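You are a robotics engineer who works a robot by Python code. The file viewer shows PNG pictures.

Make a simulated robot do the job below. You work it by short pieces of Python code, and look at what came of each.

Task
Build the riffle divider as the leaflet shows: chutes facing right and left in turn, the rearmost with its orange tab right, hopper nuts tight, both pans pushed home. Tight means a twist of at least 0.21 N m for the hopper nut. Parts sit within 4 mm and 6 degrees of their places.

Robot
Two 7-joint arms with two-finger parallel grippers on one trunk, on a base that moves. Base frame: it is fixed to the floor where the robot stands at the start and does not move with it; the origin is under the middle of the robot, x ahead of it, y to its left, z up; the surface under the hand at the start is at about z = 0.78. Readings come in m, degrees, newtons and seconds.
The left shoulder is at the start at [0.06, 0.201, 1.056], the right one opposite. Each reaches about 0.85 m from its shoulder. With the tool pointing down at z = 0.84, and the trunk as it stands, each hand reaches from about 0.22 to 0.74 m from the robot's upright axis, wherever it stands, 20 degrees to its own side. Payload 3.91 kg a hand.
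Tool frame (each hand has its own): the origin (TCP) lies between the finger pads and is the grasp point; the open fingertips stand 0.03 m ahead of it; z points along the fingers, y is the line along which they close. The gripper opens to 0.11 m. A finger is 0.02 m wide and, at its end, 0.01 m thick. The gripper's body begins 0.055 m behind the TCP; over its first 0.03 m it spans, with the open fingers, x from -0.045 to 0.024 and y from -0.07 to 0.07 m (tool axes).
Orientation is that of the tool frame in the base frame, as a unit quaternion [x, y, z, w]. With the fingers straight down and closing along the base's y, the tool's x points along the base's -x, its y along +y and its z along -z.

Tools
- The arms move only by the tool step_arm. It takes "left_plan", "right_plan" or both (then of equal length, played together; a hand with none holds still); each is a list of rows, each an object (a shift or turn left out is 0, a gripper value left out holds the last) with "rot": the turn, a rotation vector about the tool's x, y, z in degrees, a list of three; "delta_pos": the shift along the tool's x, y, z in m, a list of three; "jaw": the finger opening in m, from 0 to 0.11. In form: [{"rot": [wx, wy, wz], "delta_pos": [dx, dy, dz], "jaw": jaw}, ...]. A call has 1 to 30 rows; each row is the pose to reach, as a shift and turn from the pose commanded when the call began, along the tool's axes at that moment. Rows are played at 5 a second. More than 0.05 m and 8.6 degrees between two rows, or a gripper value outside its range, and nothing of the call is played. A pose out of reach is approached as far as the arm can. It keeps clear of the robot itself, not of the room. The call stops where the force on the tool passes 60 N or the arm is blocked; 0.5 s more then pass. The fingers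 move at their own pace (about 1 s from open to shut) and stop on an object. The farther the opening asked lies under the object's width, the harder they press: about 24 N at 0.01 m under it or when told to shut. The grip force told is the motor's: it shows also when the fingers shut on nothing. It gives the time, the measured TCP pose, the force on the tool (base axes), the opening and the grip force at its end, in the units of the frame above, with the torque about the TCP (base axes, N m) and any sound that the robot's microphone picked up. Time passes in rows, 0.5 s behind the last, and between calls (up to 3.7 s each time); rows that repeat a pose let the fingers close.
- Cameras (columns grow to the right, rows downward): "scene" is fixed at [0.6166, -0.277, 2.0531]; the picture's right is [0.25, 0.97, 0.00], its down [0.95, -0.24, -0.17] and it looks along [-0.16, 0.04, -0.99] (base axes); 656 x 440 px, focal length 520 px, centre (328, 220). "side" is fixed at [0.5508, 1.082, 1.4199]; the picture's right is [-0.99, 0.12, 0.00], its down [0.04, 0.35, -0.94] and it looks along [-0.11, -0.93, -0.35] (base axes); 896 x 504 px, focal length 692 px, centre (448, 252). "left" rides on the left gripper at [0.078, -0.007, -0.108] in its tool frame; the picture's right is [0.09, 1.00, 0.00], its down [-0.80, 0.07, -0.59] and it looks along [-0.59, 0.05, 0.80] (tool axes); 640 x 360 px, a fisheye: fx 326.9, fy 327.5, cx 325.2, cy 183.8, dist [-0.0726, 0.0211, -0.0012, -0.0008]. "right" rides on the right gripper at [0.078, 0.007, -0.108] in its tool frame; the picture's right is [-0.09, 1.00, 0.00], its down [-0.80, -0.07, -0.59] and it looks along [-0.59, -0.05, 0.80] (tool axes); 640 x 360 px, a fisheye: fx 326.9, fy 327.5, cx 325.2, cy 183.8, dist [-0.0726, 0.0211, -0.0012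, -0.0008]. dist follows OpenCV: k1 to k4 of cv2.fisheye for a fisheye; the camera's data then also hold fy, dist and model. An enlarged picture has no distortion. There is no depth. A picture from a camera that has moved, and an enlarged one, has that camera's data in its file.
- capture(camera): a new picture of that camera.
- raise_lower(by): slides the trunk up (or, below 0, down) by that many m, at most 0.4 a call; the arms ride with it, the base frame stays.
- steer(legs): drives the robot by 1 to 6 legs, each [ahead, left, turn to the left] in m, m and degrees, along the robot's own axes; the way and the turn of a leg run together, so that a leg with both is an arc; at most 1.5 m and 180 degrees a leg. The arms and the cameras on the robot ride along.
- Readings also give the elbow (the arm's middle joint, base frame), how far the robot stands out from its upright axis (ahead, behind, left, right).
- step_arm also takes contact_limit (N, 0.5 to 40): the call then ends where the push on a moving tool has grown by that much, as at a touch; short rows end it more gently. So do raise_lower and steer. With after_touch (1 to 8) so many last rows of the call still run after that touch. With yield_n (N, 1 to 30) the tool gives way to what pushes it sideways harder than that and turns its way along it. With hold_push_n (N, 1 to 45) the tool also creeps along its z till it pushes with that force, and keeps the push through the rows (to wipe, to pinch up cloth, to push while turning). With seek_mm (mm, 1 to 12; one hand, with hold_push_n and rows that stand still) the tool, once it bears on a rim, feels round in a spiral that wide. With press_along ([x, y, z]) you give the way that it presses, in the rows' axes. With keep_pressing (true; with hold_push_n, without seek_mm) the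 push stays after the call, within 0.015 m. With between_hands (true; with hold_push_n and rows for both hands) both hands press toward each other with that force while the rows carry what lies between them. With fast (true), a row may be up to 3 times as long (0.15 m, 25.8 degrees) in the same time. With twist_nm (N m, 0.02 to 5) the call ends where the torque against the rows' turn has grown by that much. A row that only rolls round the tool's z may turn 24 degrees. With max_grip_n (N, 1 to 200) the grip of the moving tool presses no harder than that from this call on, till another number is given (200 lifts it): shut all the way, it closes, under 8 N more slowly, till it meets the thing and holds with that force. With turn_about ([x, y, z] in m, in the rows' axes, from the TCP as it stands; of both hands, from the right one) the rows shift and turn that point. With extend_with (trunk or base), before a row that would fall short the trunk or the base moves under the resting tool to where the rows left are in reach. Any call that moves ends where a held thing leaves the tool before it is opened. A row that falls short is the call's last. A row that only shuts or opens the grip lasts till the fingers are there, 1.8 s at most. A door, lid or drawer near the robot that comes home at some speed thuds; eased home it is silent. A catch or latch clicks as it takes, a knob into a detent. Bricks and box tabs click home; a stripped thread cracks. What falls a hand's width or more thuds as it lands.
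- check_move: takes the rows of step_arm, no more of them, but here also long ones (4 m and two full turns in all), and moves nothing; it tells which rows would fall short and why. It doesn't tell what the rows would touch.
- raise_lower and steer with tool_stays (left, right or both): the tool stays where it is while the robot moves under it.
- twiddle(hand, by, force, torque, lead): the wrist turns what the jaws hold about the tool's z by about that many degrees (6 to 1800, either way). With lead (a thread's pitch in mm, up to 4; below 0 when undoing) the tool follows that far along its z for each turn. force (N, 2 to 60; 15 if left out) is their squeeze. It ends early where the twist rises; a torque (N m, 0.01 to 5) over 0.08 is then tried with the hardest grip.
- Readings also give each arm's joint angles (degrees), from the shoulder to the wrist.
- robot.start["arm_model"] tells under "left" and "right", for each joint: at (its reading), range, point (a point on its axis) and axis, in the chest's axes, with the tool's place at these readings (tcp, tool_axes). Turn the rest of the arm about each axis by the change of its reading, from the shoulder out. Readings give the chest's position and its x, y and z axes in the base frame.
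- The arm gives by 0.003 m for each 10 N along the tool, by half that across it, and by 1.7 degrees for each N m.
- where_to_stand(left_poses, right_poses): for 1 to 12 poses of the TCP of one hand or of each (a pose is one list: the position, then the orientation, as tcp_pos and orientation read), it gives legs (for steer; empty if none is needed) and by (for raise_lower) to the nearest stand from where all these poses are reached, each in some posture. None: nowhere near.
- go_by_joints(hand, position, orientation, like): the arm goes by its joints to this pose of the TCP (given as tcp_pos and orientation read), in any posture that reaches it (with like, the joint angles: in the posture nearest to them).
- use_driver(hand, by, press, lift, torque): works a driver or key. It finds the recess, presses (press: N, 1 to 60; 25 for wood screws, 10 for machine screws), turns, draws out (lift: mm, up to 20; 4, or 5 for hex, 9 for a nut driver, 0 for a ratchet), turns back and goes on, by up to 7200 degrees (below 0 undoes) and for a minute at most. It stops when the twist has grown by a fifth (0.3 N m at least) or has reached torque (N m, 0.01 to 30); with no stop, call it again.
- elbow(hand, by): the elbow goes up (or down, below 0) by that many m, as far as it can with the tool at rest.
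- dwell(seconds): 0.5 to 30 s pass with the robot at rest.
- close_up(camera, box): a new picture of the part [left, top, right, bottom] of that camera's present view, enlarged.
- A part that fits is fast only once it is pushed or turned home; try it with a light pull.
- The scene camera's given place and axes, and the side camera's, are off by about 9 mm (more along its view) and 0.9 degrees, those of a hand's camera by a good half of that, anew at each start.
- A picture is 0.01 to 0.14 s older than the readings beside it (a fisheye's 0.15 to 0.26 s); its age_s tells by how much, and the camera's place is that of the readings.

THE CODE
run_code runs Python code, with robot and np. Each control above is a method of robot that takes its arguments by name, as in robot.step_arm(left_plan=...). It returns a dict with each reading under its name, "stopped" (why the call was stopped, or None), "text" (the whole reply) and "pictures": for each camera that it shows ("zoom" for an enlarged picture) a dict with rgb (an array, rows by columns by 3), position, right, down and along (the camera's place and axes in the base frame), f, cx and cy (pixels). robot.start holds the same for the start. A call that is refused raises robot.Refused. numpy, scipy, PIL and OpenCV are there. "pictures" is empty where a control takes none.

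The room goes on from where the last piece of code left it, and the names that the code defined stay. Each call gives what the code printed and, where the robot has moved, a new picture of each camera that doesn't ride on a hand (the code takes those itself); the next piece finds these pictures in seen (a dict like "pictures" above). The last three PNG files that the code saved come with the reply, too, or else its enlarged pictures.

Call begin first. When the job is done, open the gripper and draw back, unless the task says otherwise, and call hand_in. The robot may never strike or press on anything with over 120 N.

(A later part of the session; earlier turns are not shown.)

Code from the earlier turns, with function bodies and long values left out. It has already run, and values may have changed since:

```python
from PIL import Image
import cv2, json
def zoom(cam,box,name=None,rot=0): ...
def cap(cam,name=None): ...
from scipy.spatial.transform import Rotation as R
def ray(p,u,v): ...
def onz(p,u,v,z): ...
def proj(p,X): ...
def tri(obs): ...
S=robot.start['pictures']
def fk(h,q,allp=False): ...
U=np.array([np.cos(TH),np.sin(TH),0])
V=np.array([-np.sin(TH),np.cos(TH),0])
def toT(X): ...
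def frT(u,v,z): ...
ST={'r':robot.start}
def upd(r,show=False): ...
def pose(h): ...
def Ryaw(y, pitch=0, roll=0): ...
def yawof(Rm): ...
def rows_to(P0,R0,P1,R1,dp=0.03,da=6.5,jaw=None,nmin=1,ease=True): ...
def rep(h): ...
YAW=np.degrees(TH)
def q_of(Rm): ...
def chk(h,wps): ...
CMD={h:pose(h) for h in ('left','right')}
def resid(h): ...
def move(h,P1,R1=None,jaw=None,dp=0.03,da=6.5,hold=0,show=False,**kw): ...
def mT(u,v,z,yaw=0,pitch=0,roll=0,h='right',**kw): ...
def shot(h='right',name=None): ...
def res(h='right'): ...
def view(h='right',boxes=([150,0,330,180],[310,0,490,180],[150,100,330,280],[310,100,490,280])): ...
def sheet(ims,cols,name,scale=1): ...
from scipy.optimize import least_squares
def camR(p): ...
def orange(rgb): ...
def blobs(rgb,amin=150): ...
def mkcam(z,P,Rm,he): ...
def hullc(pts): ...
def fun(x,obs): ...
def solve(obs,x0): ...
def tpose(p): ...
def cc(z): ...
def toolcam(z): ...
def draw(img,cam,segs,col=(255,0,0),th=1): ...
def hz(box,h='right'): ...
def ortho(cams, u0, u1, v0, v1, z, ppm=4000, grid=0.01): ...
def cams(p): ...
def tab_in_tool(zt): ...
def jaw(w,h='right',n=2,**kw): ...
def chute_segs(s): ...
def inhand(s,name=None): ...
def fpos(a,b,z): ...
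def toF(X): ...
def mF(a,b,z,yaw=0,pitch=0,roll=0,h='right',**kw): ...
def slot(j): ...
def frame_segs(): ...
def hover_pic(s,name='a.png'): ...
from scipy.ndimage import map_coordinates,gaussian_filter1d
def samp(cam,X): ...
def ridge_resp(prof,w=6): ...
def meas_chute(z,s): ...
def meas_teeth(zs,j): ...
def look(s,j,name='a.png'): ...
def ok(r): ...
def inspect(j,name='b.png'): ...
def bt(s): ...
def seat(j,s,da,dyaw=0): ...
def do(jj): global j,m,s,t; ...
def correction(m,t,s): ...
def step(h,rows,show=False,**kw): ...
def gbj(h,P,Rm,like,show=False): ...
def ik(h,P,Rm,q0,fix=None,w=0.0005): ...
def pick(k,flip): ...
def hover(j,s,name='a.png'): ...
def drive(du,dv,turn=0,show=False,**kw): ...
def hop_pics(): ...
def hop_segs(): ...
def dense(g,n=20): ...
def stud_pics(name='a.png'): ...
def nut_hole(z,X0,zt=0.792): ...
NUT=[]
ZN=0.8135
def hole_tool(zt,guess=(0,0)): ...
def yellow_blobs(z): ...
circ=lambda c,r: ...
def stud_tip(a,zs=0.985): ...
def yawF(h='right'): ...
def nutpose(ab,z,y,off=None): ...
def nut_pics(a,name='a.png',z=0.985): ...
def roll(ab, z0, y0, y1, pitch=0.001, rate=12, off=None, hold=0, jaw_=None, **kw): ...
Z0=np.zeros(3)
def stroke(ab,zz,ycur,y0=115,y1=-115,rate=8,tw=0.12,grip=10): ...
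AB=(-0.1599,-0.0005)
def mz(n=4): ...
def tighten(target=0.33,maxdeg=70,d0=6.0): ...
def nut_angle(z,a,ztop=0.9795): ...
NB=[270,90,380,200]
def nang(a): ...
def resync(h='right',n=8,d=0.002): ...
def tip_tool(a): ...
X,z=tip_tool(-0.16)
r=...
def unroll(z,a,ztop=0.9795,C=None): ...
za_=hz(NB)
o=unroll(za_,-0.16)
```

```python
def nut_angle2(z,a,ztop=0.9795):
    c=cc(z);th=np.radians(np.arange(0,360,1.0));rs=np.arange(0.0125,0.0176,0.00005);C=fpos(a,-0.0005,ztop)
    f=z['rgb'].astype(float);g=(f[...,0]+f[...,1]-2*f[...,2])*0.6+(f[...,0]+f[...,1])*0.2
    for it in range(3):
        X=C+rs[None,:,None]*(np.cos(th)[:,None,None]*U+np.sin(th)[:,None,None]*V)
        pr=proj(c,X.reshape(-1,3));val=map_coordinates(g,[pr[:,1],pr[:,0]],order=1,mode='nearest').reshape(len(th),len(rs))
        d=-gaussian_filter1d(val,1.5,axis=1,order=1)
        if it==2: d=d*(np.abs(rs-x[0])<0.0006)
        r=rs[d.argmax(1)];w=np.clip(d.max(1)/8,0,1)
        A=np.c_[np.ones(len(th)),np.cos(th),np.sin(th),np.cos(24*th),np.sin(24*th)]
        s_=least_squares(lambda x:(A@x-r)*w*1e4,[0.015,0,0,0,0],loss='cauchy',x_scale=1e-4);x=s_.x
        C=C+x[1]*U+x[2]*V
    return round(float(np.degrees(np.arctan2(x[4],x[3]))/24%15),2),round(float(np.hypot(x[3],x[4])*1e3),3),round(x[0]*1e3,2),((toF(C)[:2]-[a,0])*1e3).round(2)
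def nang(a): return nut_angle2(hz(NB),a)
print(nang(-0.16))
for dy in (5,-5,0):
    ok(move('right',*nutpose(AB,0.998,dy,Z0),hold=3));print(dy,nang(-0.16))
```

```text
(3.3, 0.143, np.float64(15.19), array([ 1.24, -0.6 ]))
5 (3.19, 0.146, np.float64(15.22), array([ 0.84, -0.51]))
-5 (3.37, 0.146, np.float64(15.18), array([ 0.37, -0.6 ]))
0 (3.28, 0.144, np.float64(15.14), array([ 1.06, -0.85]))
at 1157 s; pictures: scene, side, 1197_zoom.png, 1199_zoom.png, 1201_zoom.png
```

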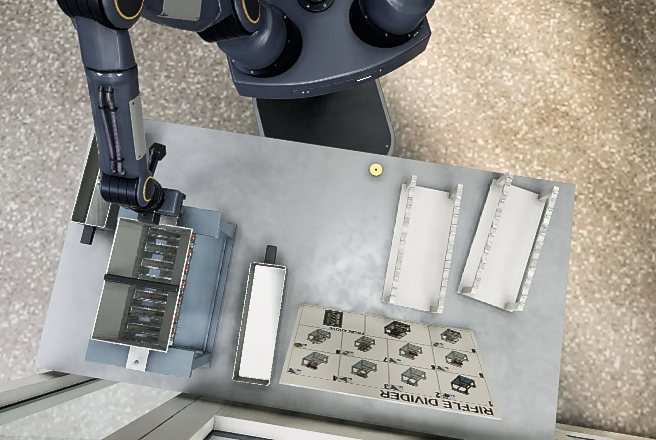

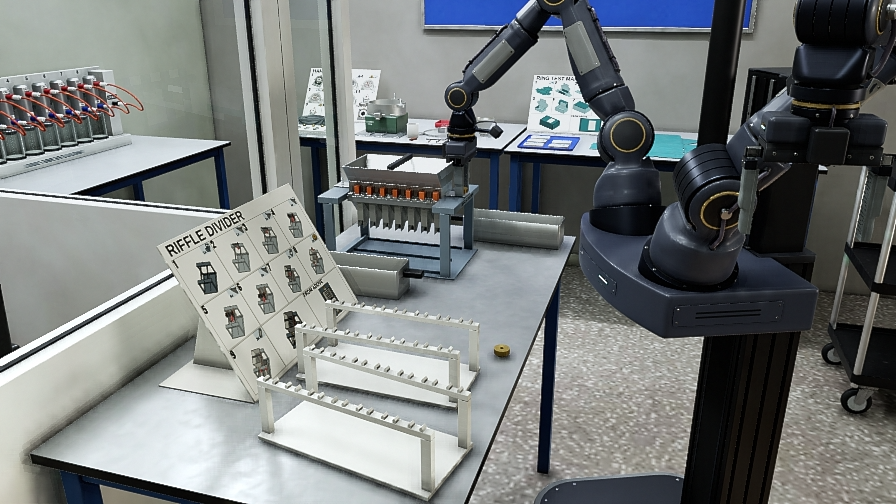

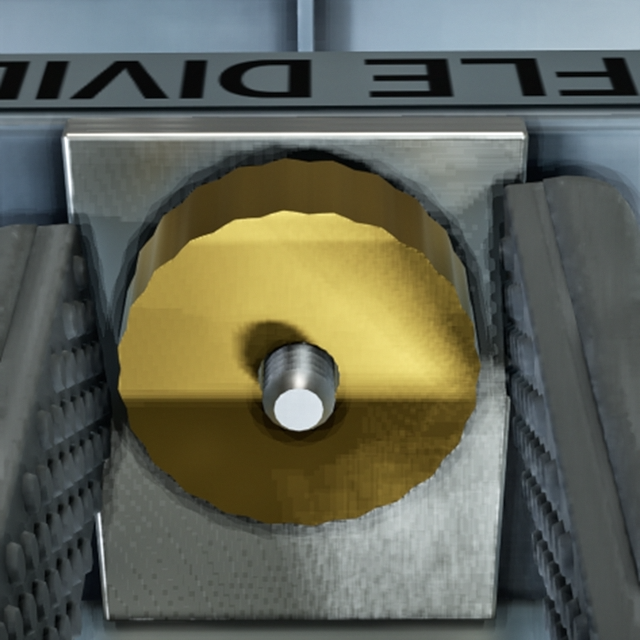

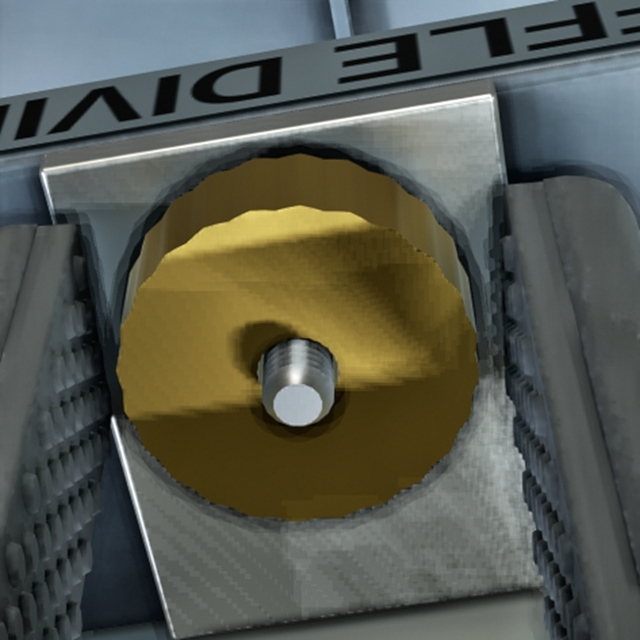

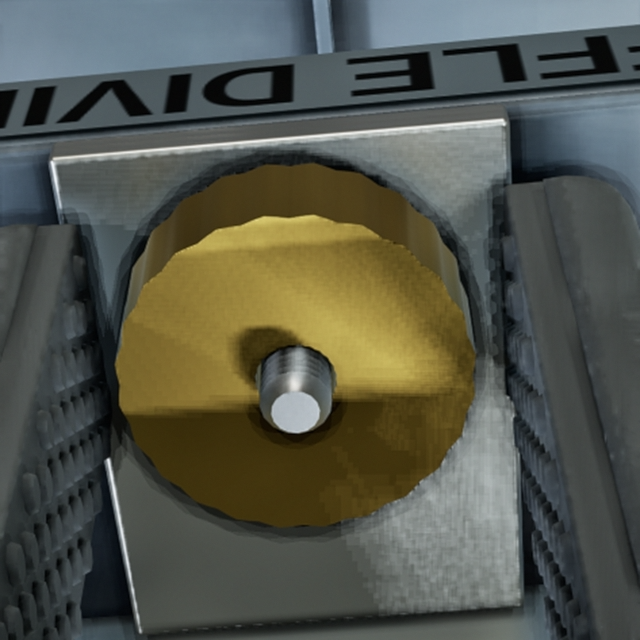

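```python
AB=(-0.1593,-0.0006)
ok(move('right',*nutpose(AB,0.998,18.3,Z0),hold=2));r=ok(jaw(0.0,n=4,max_grip_n=200));print(r['right_width'],mz(),nang(-0.16))
for tw in (0.22,0.26,0.30,0.34):
    y0=yawF();m0=mz(4)
    r=step('right',[{'rot':[0,0,0.5*k]} for k in range(1,17)],twist_nm=tw)
    print('guard',tw,'base',round(m0,3),'hand turned',round(y0-yawF(),2),'Mz',r['right_torque'][2],'w',r['right_width'],nang(-0.16))
```

```text
0.0286 0.009999999999999998 (3.39, 0.143, np.float64(15.19), array([ 0.48, -0.61]))
STOPPED: stopped in row 4 (right hand): the torque grew by the amount asked; the commanded pose is now the measured one
guard 0.22 base 0.013 hand turned 0.51 Mz -0.06 w 0.0286 (3.16, 0.137, np.float64(15.19), array([ 0.81, -0.5 ]))
STOPPED: stopped in row 4 (right hand): the torque grew by the amount asked; the commanded pose is now the measured one
guard 0.26 base -0.06 hand turned 0.46 Mz 0.0 w 0.0286 (3.0, 0.138, np.float64(15.2), array([ 0.86, -0.52]))
STOPPED: stopped in row 4 (right hand): the torque grew by the amount asked; the commanded pose is now the measured one
guard 0.3 base -0.013 hand turned 0.69 Mz -0.07 w 0.0286 (2.62, 0.138, np.float64(15.19), array([ 0.77, -0.53]))
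STOPPED: stopped in row 7 (right hand): the torque grew by the amount asked; the commanded pose is now the measured one
guard 0.34 base -0.008 hand turned 2.41 Mz 0.0 w 0.0286 (1.45, 0.139, np.float64(15.18), array([ 0.85, -0.56]))
at 1177 s; pictures: scene, side, 1221_zoom.png, 1227_zoom.png, 1233_zoom.png
```

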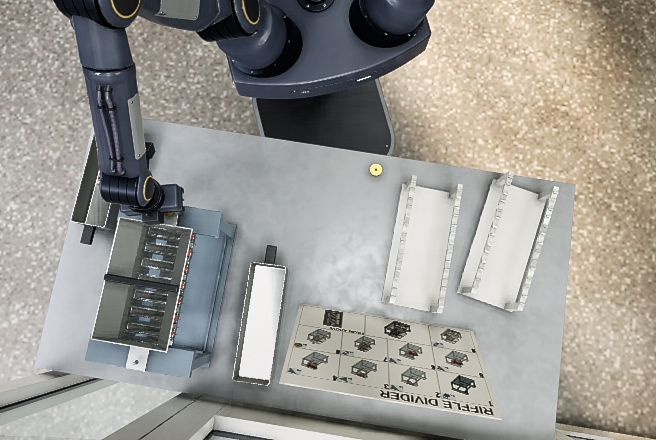

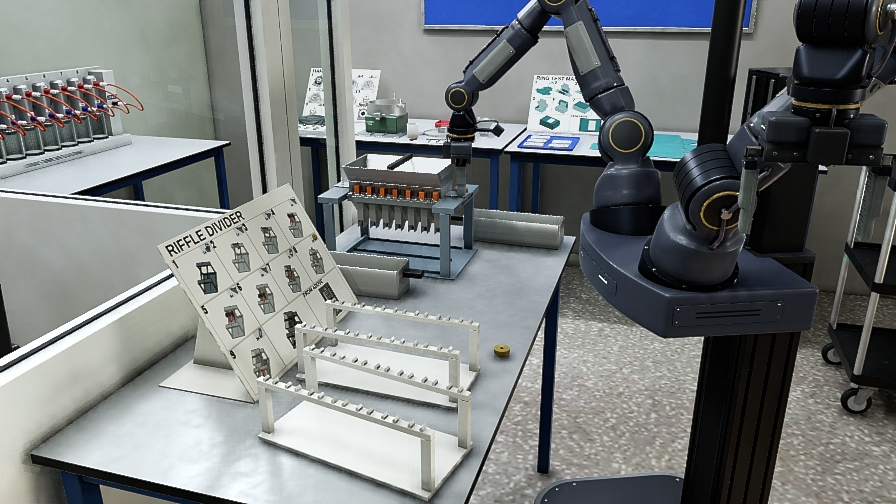

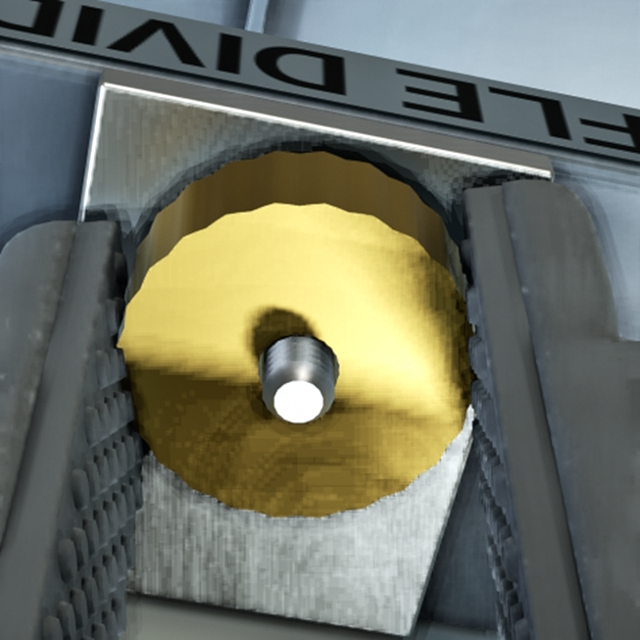

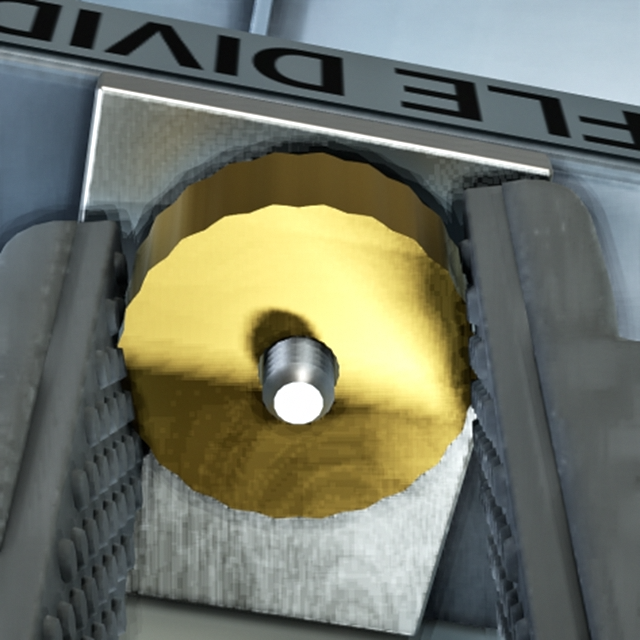

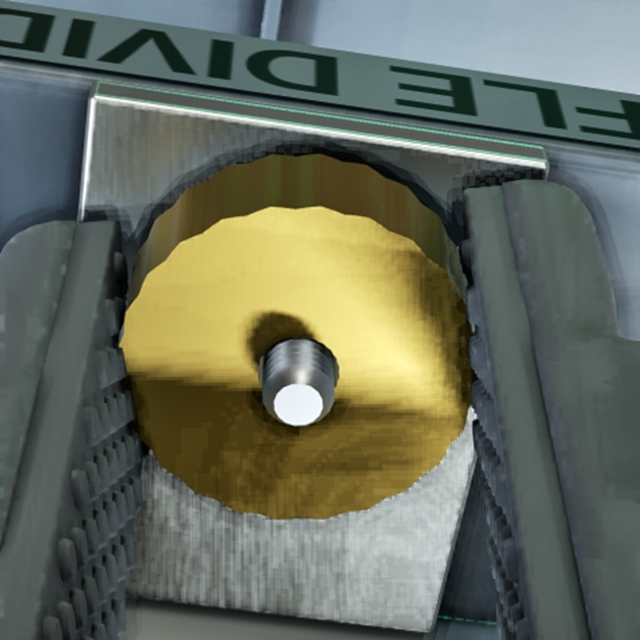

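```python
ok(jaw(0.036,n=2));P=CMD['right'][0].copy()
ok(move('right',P+[0,0,0.08],dp=0.012,contact_limit=5))
ok(mT(0.5,-0.3,1.1,0));ok(mT(0.46,-0.02,1.03,0,jaw=0.044))
q,e,el=ik('right',*CMD['right'],[-10,40,15,100,-30,55,60],fix=(2,15));print(ST['r']['right_joint angles'],q)
ok(gbj('right',frT(0.46,-0.02,1.03),Ryaw(YAW),q));res()
t=toT(NUT[1])
ok(mT(t[0]+0.02,t[1]-0.01,0.90,0,hold=3));v=hz([230,0,410,180]);print([toT(onz(cc(v),*c,0.792)).round(4).tolist() for c in yellow_blobs(v)],t);rep('right')
Image.fromarray(v['rgb']).save('a.png')
```

```text
[-23.8, 37.4, -3.7, 97.5, -20.4, 54.2, 57.0] [-10.0036  38.5849  14.9999  97.0168 -33.0423  58.3128  66.5625]
res mm [ 0.1 -0.6 -0.9] deg [-0.27  0.18  0.13] F [ 0.3  0.6 -0.8] w 0.0447 g 0.1
[[0.3211, 0.0556, 0.792]] [0.3217 0.0548 0.7938]
right T [0.3419 0.0427 0.8992] yaw -23.07 z [-0.0031 -0.0047 -1.    ] F [-0.4  0.5 -0.4] M [ 0.01 -0.02  0.  ] w 0.0447 g 0.0 q [-28.6, 56.6, 6.1, 105.5, -39.0, 36.1, 90.9] chest z 1.1371
at 1190 s; pictures: scene, side, a.png
```

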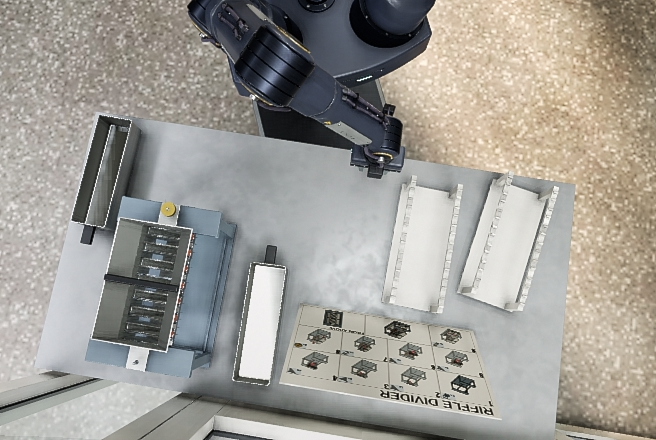

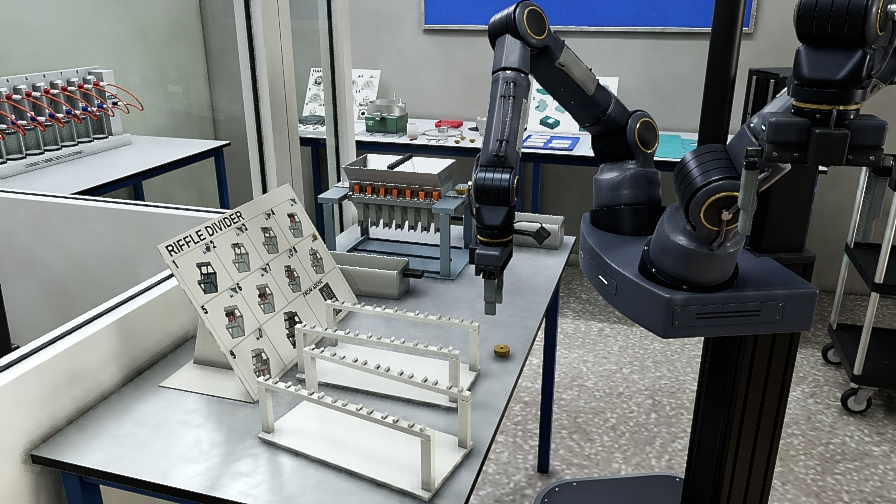

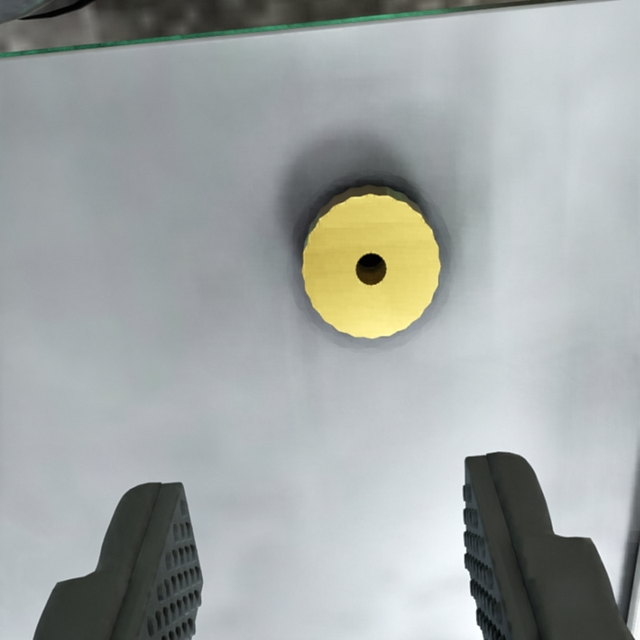

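```python
t=np.array([0.3215,0.0553])
ok(mT(0.33,0.04,0.91,90));ok(mT(t[0],t[1],0.85,90,dp=0.012,hold=3,contact_limit=4))
X,im0=hole_tool(0.85-0.7938);print(X*1e3)
assert np.abs(X[:2]).max()<0.003
ok(mT(t[0],t[1],ZN,90,dp=0.006,hold=3,contact_limit=3));res()
X,im1=hole_tool(ZN-0.7938);print(X*1e3)
P,Rm=CMD['right'];ok(move('right',P+Rm@np.array([X[0],X[1],0]),hold=3))
X,im1=hole_tool(ZN-0.7938);print(X*1e3)
ok(jaw(0.0,n=4));res()
ok(move('right',CMD['right'][0]+[0,0,0.10],dp=0.012,hold=3))
X,im2=hole_tool(ZN-0.7938);print(X*1e3);NO=np.array([X[0],X[1],0])
sheet([im0,im1,im2],3,'a.png',0.7)
ok(mT(0.45,-0.05,1.10,30));ok(mT(0.58,-0.25,1.12,0));rep('right')
```

```text
[-0.2865 -0.0642 56.2   ]
res mm [ 0.9 -0.3  1.3] deg [-0.13  0.22 -0.06] F [-0.7  0.  -0.4] w 0.0447 g 0.1
[-0.3882  0.3288 19.7   ]
[ 0.1781 -0.3523 19.7   ]
res mm [ 0.7 -0.2  1.4] deg [-0.32 -0.07 -0.06] F [ 1.  -0.   2.3] w 0.0285 g 23.7
[ 0.2957 -0.0362 19.7   ]
right T [ 0.58   -0.2501  1.12  ] yaw -23.32 z [-0.0031 -0.0047 -1.    ] F [-0.6 -0.5 -0.1] M [-0.01  0.04 -0.02] w 0.0285 g 24.3 q [16.8, 21.9, 12.2, 85.6, -25.8, 72.8, 25.5] chest z 1.1374
at 1211 s; pictures: scene, side, a.png
```

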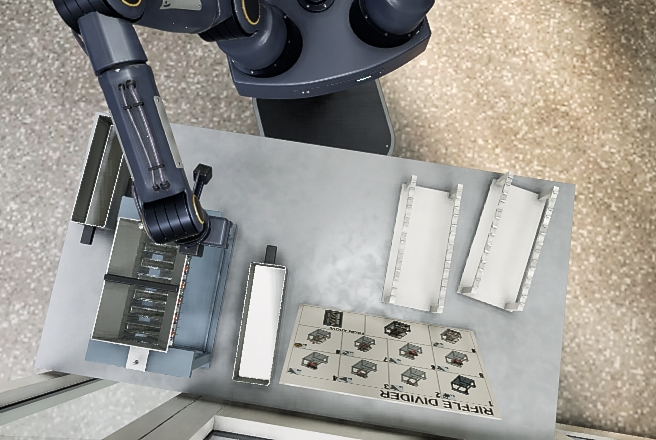

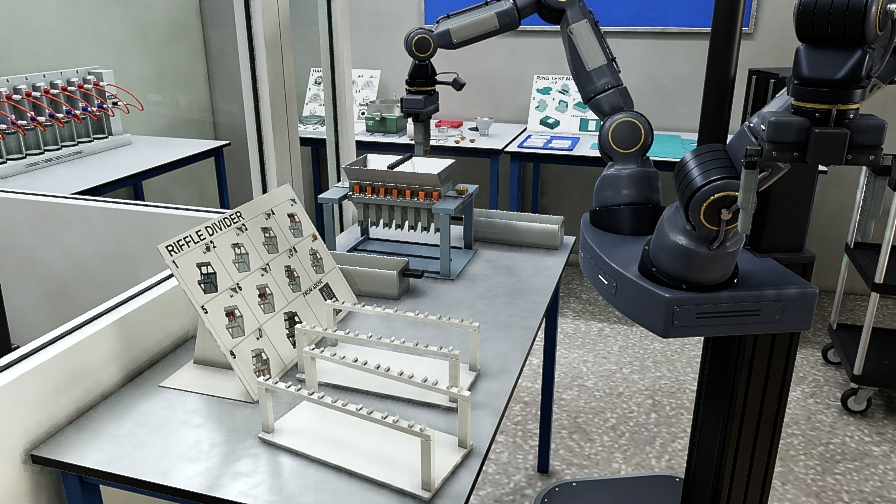

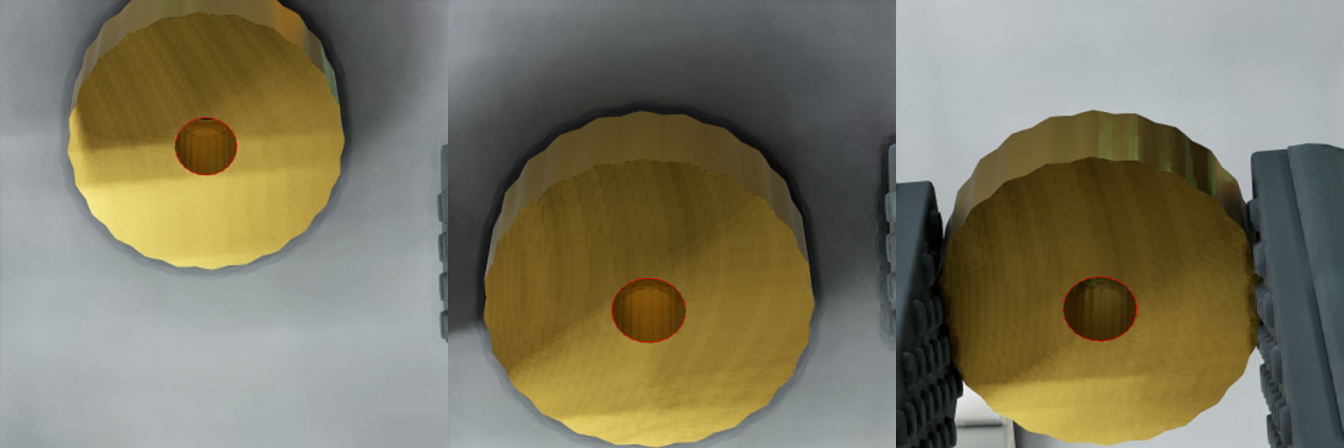

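```python
zw=zoom('scene',[0,340,260,440],'a.png')
zw2=zoom('side',[130,100,400,300],'b.png')
for u,v in [(50,372),(0,383),(25,378)]: print('floor',toT(onz(S['scene'],u,v,0)))
for uw in (0.95,1.0,1.05):
    o,d=ray(S['scene'],300,420);X=o+d*(uw-o@U)/(d@U);o2,d2=ray(S['side'],100,305);X2=o2+d2*(uw-o2@U)/(d2@U);print(uw,toT(X),toT(X2))
ok(mT(0.66,-0.25,1.12,0,pitch=0,hold=2));w1=view(boxes=());ok(mT(0.66,-0.25,1.14,0,pitch=-40,hold=3));w2=view(boxes=());
ok(mT(0.66,-0.35,1.16,0,pitch=-40,hold=3));w3=view(boxes=());ok(mT(0.58,-0.3,1.12,0));sheet([w1['rgb'],w2['rgb'],w3['rgb']],2,'c.png')
```

```text
floor [ 1.0742 -1.0233  0.    ]
floor [ 1.1429 -1.2014  0.    ]
floor [ 1.1104 -1.112   0.    ]
0.95 [ 0.95   -0.0379  0.7241] [0.95   0.3533 0.9259]
1.0 [ 1.     -0.0427  0.4817] [1.     0.3039 0.8975]
1.05 [ 1.05   -0.0475  0.2393] [1.05   0.2546 0.8691]
at 1219 s; pictures: scene, side, a.png, b.png, c.png
```

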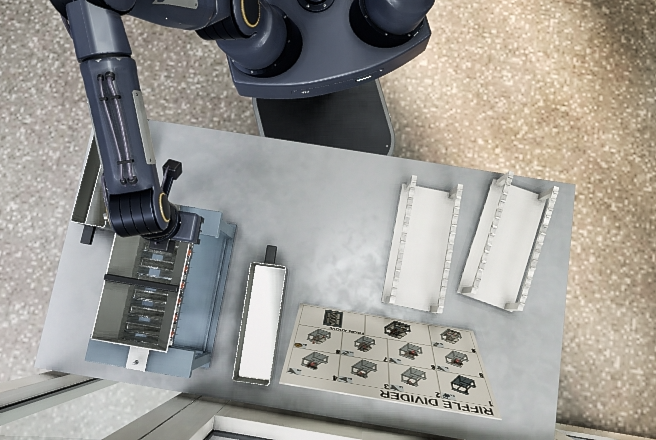

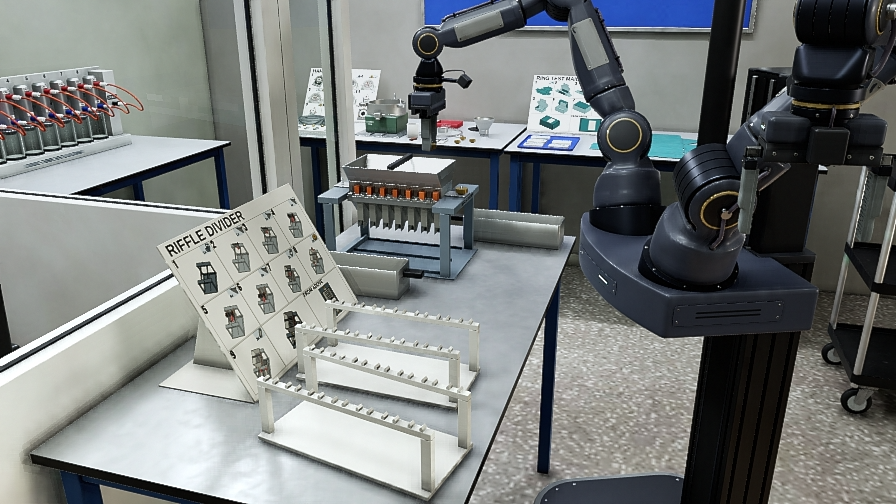

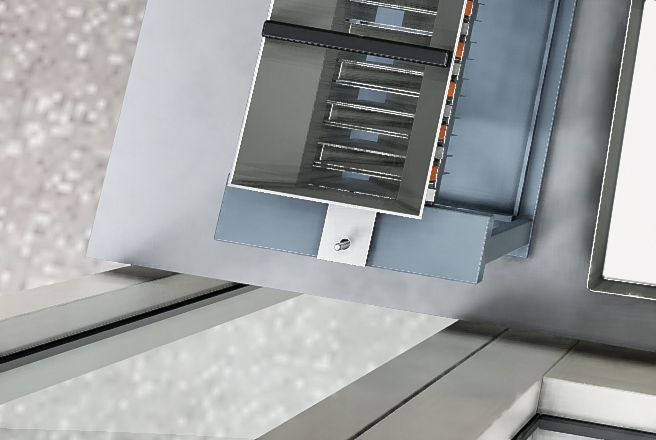

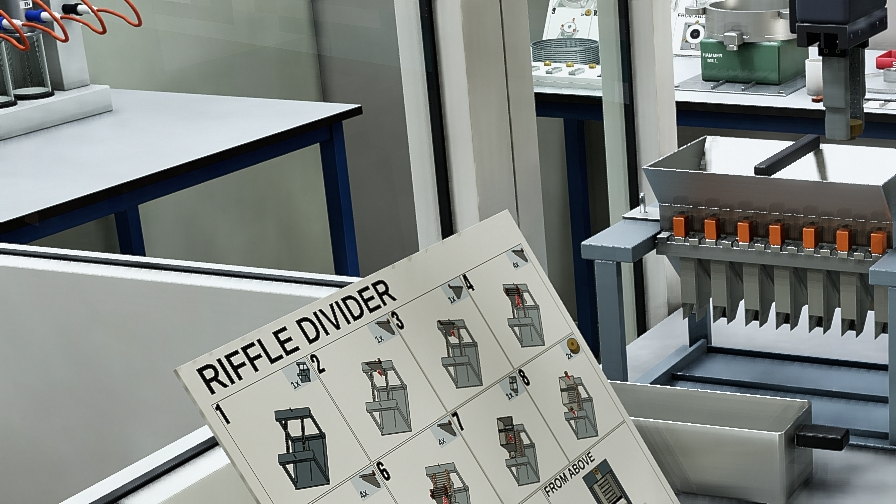

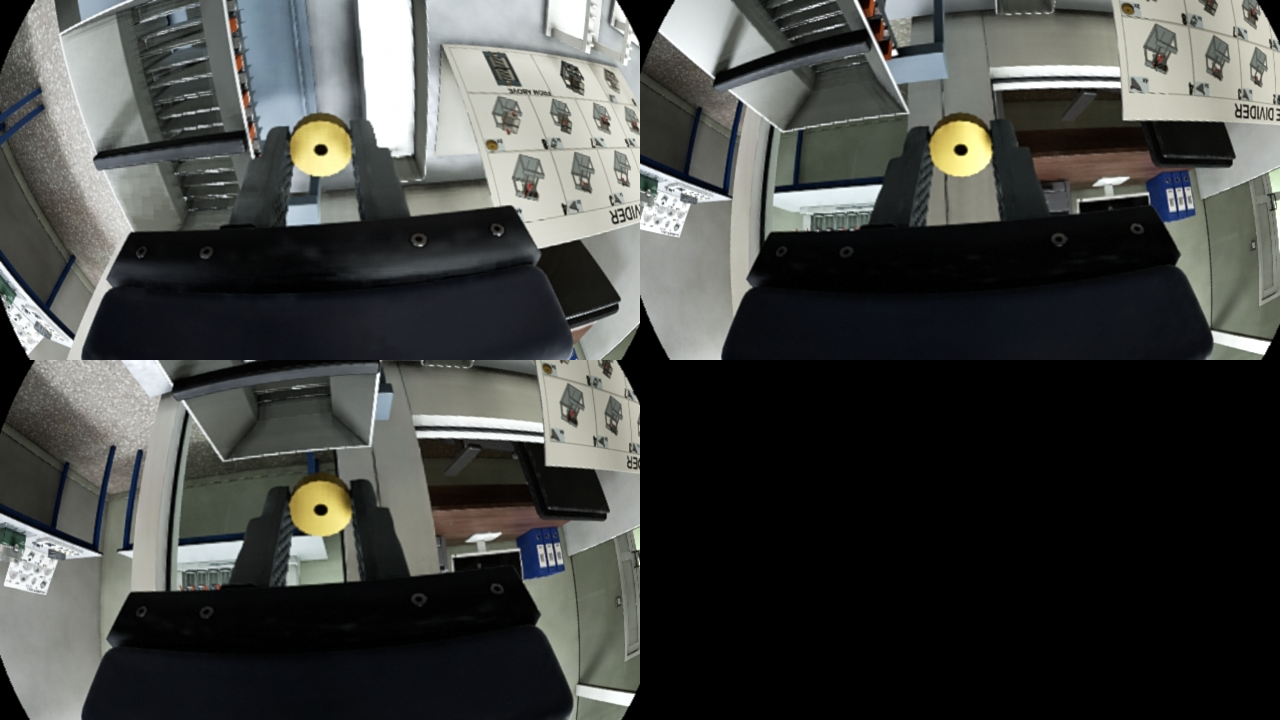

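```python
X,e=tri([(zw,543,378),(cc(w2),350,68),(cc(w3),413,55)]);print('sill corner',toT(X),e)
def vline(obs):
    A=[];B=[]
    for p,u,v in obs:
        o,d=ray(p,u,v);n=np.array([-d[1],d[0]]);n/=np.linalg.norm(n);A.append(n);B.append(n@o[:2])
    x=np.linalg.lstsq(np.array(A),np.array(B),rcond=None)[0];return toT([x[0],x[1],0]),np.array(A)@x-B
print('post seam',vline([(zw,355,438),(cc(w2),307,220),(cc(w3),383,170),(zw2,513,150)]))
print('post edge',vline([(zw,260,438),(zw2,537,150)]))
print('far post',vline([(zw,10,295),(zw2,672,60)]))
```

```text
sill corner [ 0.9324 -0.2144  0.9015] [0.0016, 0.0013, 0.0005]
post seam (array([ 0.9311, -0.2877,  0.    ]), array([-0.0037,  0.0011, -0.0001,  0.0029]))
post edge (array([ 0.9135, -0.3093,  0.    ]), array([-0.,  0.]))
far post (array([ 0.9978, -0.8288,  0.    ]), array([0., 0.]))
at 1219 s; pictures: none, as the robot has not moved
```

```python
ok(drive(0.14,0.0))
q,e,el=ik('right',frT(0.72,-0.3,1.12),Ryaw(YAW),[10,20,15,90,-20,65,0],fix=(2,5));print(q,e)
ok(gbj('right',frT(0.72,-0.3,1.12),Ryaw(YAW),q));res()
ok(mF(0.12,0,1.09,0,dp=0.02));ok(mF(0.16,0,1.085,0,dp=0.01,contact_limit=4));rep('right')
ob=[];ims=[]
for y in (-90,-45,45,90):
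    ok(mF(0.16,0,1.07,y,da=5,contact_limit=4) if y==-90 else mF(0.16,0,1.06,y,da=5));ok(mF(0.16,0,1.06,y,hold=3));res()
    if abs(y)==90:
        o,im=stud_tip(0.16);ob.append(o);ims.append(im);print(toF(onz(*o,0.9855)))
X,e=tri(ob);print(toF(X),e)
X2,im2=hole_tool(ZN-0.7938);print(X2*1e3)
sheet(ims,2,'a.png');rep('right')
```

```text
base [ 0.1492 -0.1338] -0.2
[ 18.1139  19.264    5.      86.0251 -22.3005  71.3184  16.3238] 4.058400073478046e-08
res mm [-0.6 -0.2 -0.2] deg [-0.14  0.09  0.13] F [ 0.1 -0.1 -0.2] w 0.0285 g 23.9
right T [ 0.8443 -0.3798  1.0845] yaw -23.77 z [ 0.0043 -0.0012 -1.    ] F [ 1.  -0.8 -0.9] M [-0.01 -0.   -0.01] w 0.0285 g 24.4 q [26.7, 40.4, 2.9, 51.8, -20.4, 79.7, 1.3] chest z 1.1365
res mm [ 0.1  0.6 -0.6] deg [-0.19  0.13 -0.17] F [ 0.2 -0.1 -1.1] w 0.0285 g 24.4
[ 0.1599 -0.0003  0.9855]
res mm [ 0.1 -0.4  0.8] deg [-0.09  0.13  0.1 ] F [ 0.5 -0.3 -0.2] w 0.0285 g 24.0
res mm [-0.3  0.3 -0.3] deg [-0.1   0.35 -0.05] F [-0.5  0.6 -0.5] w 0.0285 g 23.7
res mm [-0.1 -0.2 -0.5] deg [0.06 0.1  0.18] F [-0.6  0.2 -0.1] w 0.0285 g 24.0
[ 0.1599 -0.      0.9855]
[ 0.1599 -0.0002  0.9858] [0.0, 0.0]
[ 0.2802 -0.0482 19.7   ]
right T [ 0.8433 -0.3807  1.0595] yaw 66.43 z [-0.0017  0.0011 -1.    ] F [-0.6  0.2 -0.1] M [ 0.02 -0.02  0.01] w 0.0285 g 24.0 q [34.1, 42.5, 17.3, 53.5, -30.8, 78.9, -83.9] chest z 1.135
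at 1245 s; pictures: scene, side, a.png
```

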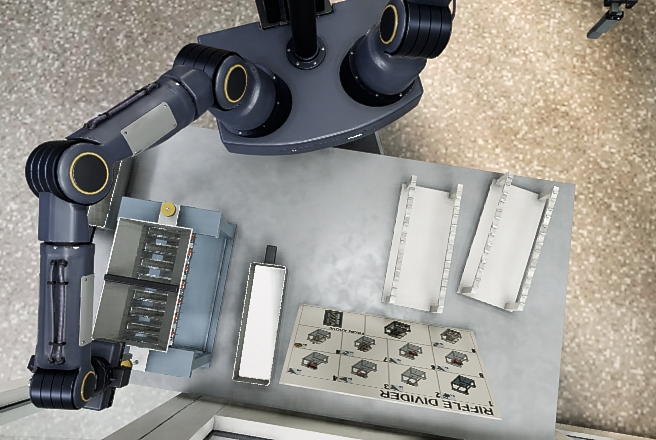

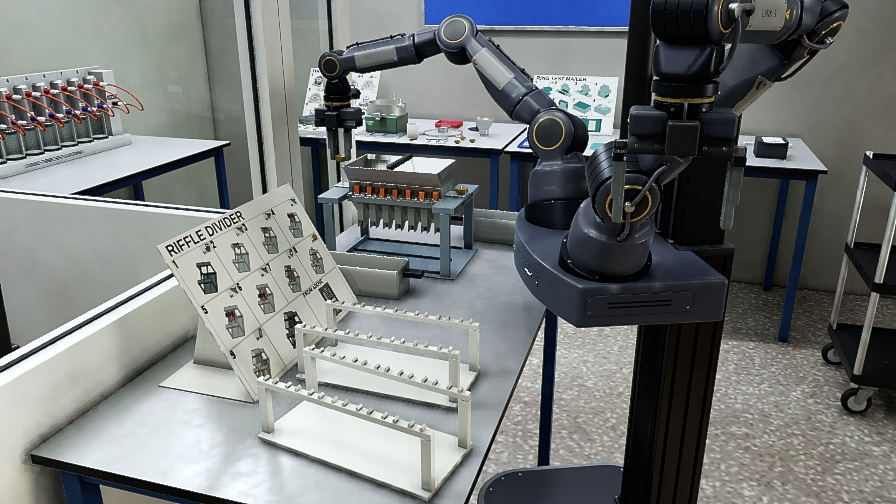

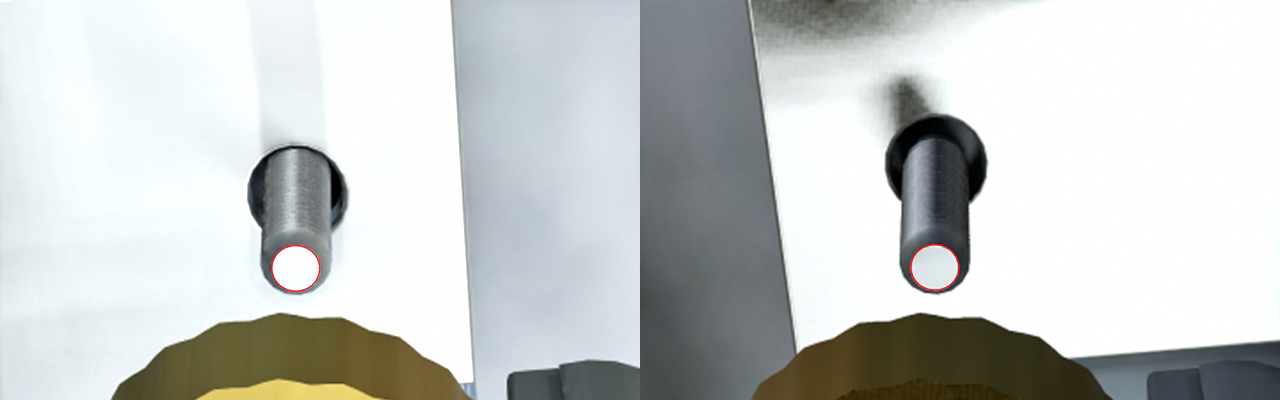

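```python
AB=(0.1599,-0.0002)
ok(move('right',*nutpose(AB,1.055,100),hold=1))
ok(move('right',*nutpose(AB,1.022,100),dp=0.006,hold=3,contact_limit=2.5));res()
for zz in list(np.arange(1.020,1.005,-0.002))+list(np.arange(1.005,0.9995,-0.001)):
    r=ok(move('right',*nutpose(AB,zz,100),hold=4));F=toT(r['right_mean force']);print(round(zz,4),F.round(1))
    if F[2]>2: break
i0=nut_pics(0.16,None)
if zz<1.0045:
    r,zz=roll(AB,zz,100,-100,rate=10,hold=4,twist_nm=0.15);res();rep('right');print(r.get('right_mean force'))
sheet(i0+nut_pics(0.16,None),2,'a.png')
```

```text
res mm [ 0.9 -0.1  1.6] deg [-0.11 -0.2  -0.06] F [ 0.4 -0.  -0.4] w 0.0285 g 23.9
1.02 [ 0.1  0.1 -0.4]
1.018 [ 0.7  0.5 -0.6]
1.016 [ 0.4 -0.1 -0.4]
1.014 [ 0.   0.1 -0.5]
1.012 [ 0.1  0.2 -0.6]
1.01 [-0.1  0.1 -0.6]
1.008 [ 0.1 -0.1 -0.5]
1.006 [ 0.5  0.1 -0.8]
1.005 [ 2.6 -0.1 -0.6]
1.004 [ 3.2 -0.   0.5]
1.003 [ 2.3 -0.2  3.3]
res mm [-0.6  1.   1.3] deg [-0.3  -0.2   0.21] F [ 4.4 -0.3  2.9] w 0.0286 g 24.0
right T [ 0.8427 -0.3801  1.0037] yaw -123.54 z [ 0.0034 -0.0053 -1.    ] F [ 4.4 -0.3  2.9] M [-0.04  0.04 -0.03] w 0.0286 g 24.0 q [18.2, 46.3, -20.5, 57.8, -2.8, 66.9, 93.2] chest z 1.1372
[2.96, -1.46, 3.73]
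at 1265 s; pictures: scene, side, a.png
```

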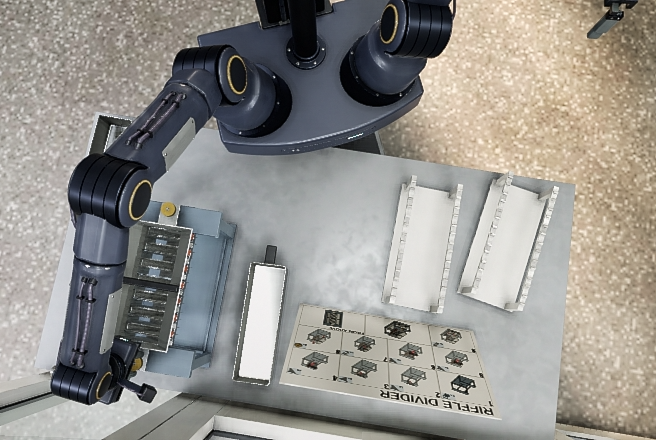

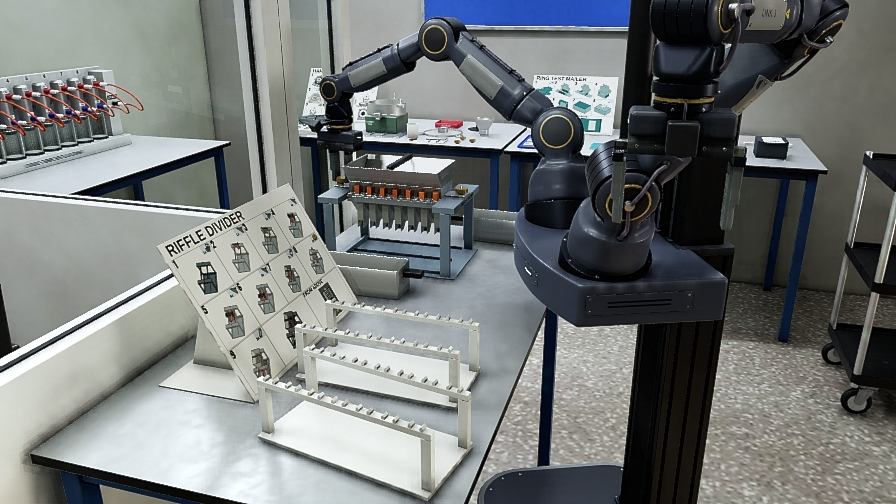

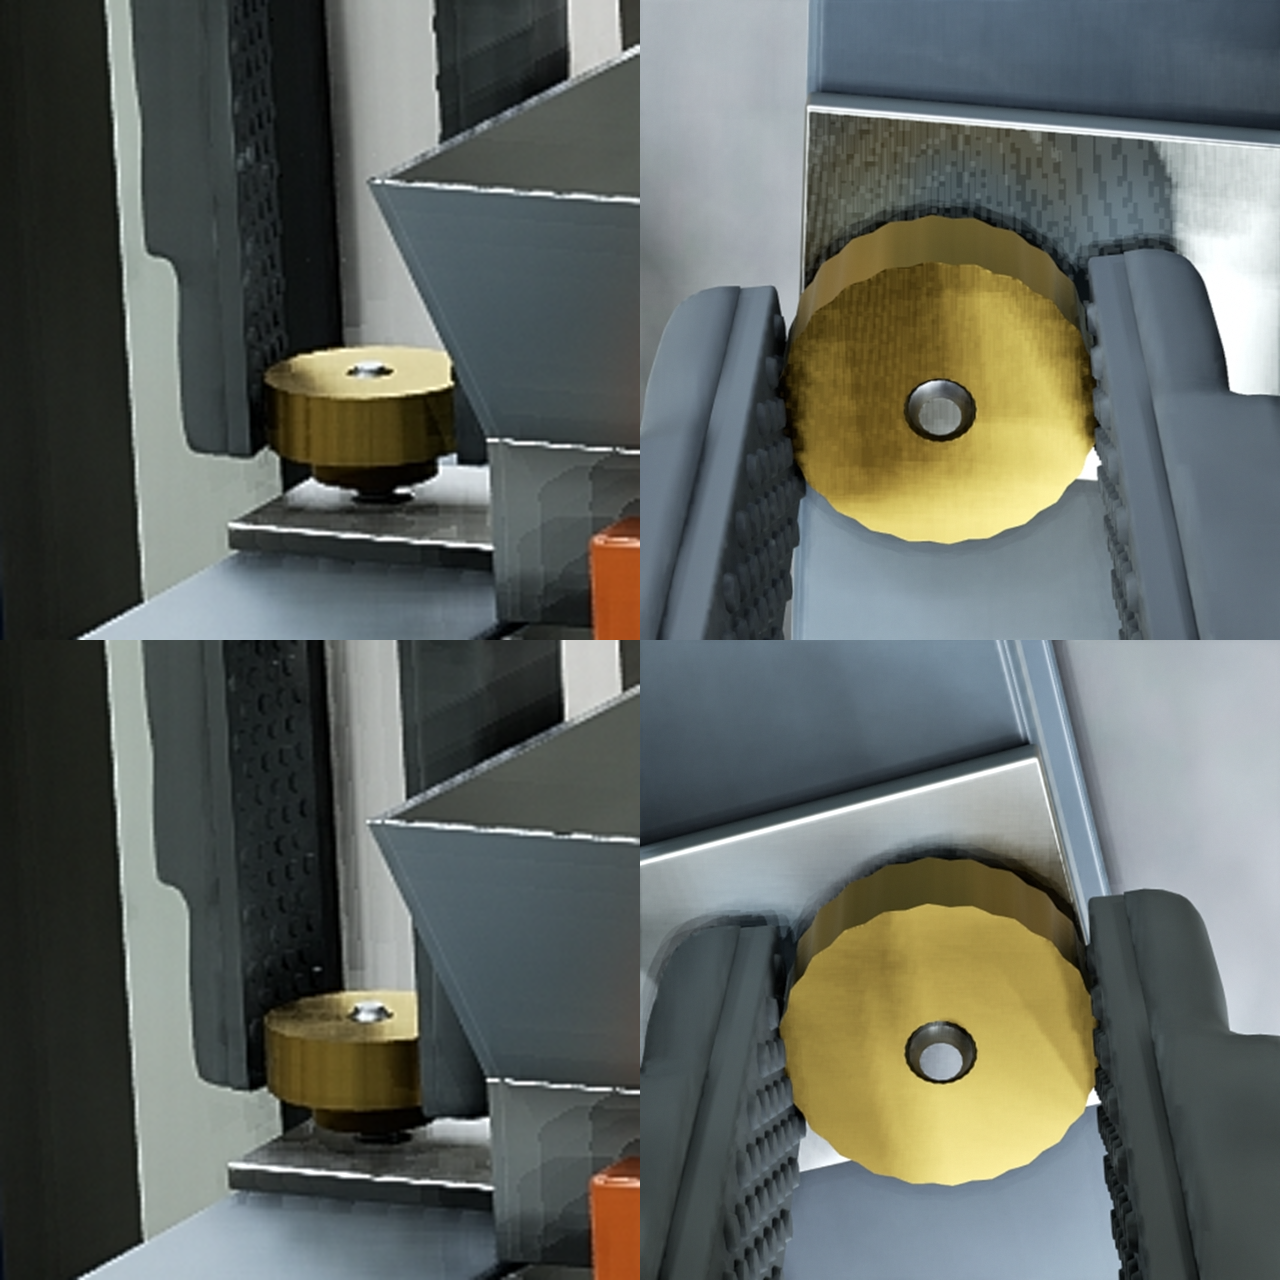

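```python
AB=(0.1604,-0.0002);zz+=0.001;y=-100
for i in range(10):
    r,zz,y=stroke(AB,zz,y,y0=100,y1=-100);print(round(zz,4),y)
    if r['stopped']: break
nut_pics(0.16);
```

```text
F at grip [-0.3 -0.2  0.2] right T [ 0.8431 -0.3801  1.0024] yaw -123.95 z [ 0.0003 -0.0028 -1.    ] F [-0.3 -0.9  0.4] M [ 0.01 -0.06  0.05] w 0.0294 g 9.8 q [18.2, 46.5, -20.4, 57.6, -2.8, 67.0, 93.6] chest z 1.1371
1.0029 -100
F at grip [-0.1 -0.1  0.7] right T [ 0.8449 -0.3802  1.0021] yaw -123.69 z [-0.0028 -0.0003 -1.    ] F [ 0.6 -1.3  1.7] M [-0.04 -0.02  0.02] w 0.0296 g 9.2 q [18.2, 46.7, -20.7, 57.3, -2.3, 67.3, 93.0] chest z 1.1379
1.0023 -100
F at grip [-0.   0.1 -0.2] right T [ 0.8449 -0.3809  1.0014] yaw -123.90 z [-0.0006  0.0056 -1.    ] F [ 0.1 -1.  -0.7] M [ 0.01 -0.02  0.01] w 0.0287 g 9.5 q [18.3, 46.7, -20.8, 57.5, -2.0, 67.1, 93.0] chest z 1.1367
1.0018 -100
F at grip [ 0.2 -0.6  0.1] right T [ 0.8438 -0.3805  1.0009] yaw -123.95 z [-0.0003  0.0028 -1.    ] F [-0.7  0.4  0.1] M [ 0.01 -0.06  0.03] w 0.0294 g 9.2 q [18.6, 46.6, -20.1, 57.5, -2.5, 67.0, 93.2] chest z 1.1365
1.0012 -100
F at grip [ 0.7 -0.6 -0.5] right T [ 0.844  -0.3819  0.9999] yaw -123.79 z [-0.0028 -0.0003 -1.    ] F [-0.5  0.4  0.5] M [0. 0. 0.] w 0.0295 g 9.4 q [18.2, 46.9, -20.8, 57.4, -2.1, 67.1, 93.1] chest z 1.1368
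1.0007 -100
F at grip [-0.6 -0.7  0.9] right T [ 0.843  -0.3811  0.9989] yaw -123.79 z [-0.0016  0.0013 -1.    ] F [-0.7  3.4 -0.6] M [0.05 0.   0.05] w 0.0289 g 9.2 q [18.1, 46.9, -21.2, 57.4, -1.7, 67.0, 92.8] chest z 1.137
1.0001 -100
STOPPED: stopped in row 10 (right hand): the torque grew by the amount asked; the commanded pose is now the measured one
F at grip [ 1.1 -0.7 -0.6] right T [ 0.8442 -0.3791  0.9999] yaw 7.57 z [-0.0018 -0.0009 -1.    ] F [ 0.3 -1.2 -0.8] M [-0.01  0.01 -0.1 ] w 0.0288 g 9.1 q [30.4, 45.7, 5.0, 57.3, -23.0, 69.2, -28.0] chest z 1.1372
0.9999 31.317172959721916
at 1340 s; pictures: scene, side, a.png
```

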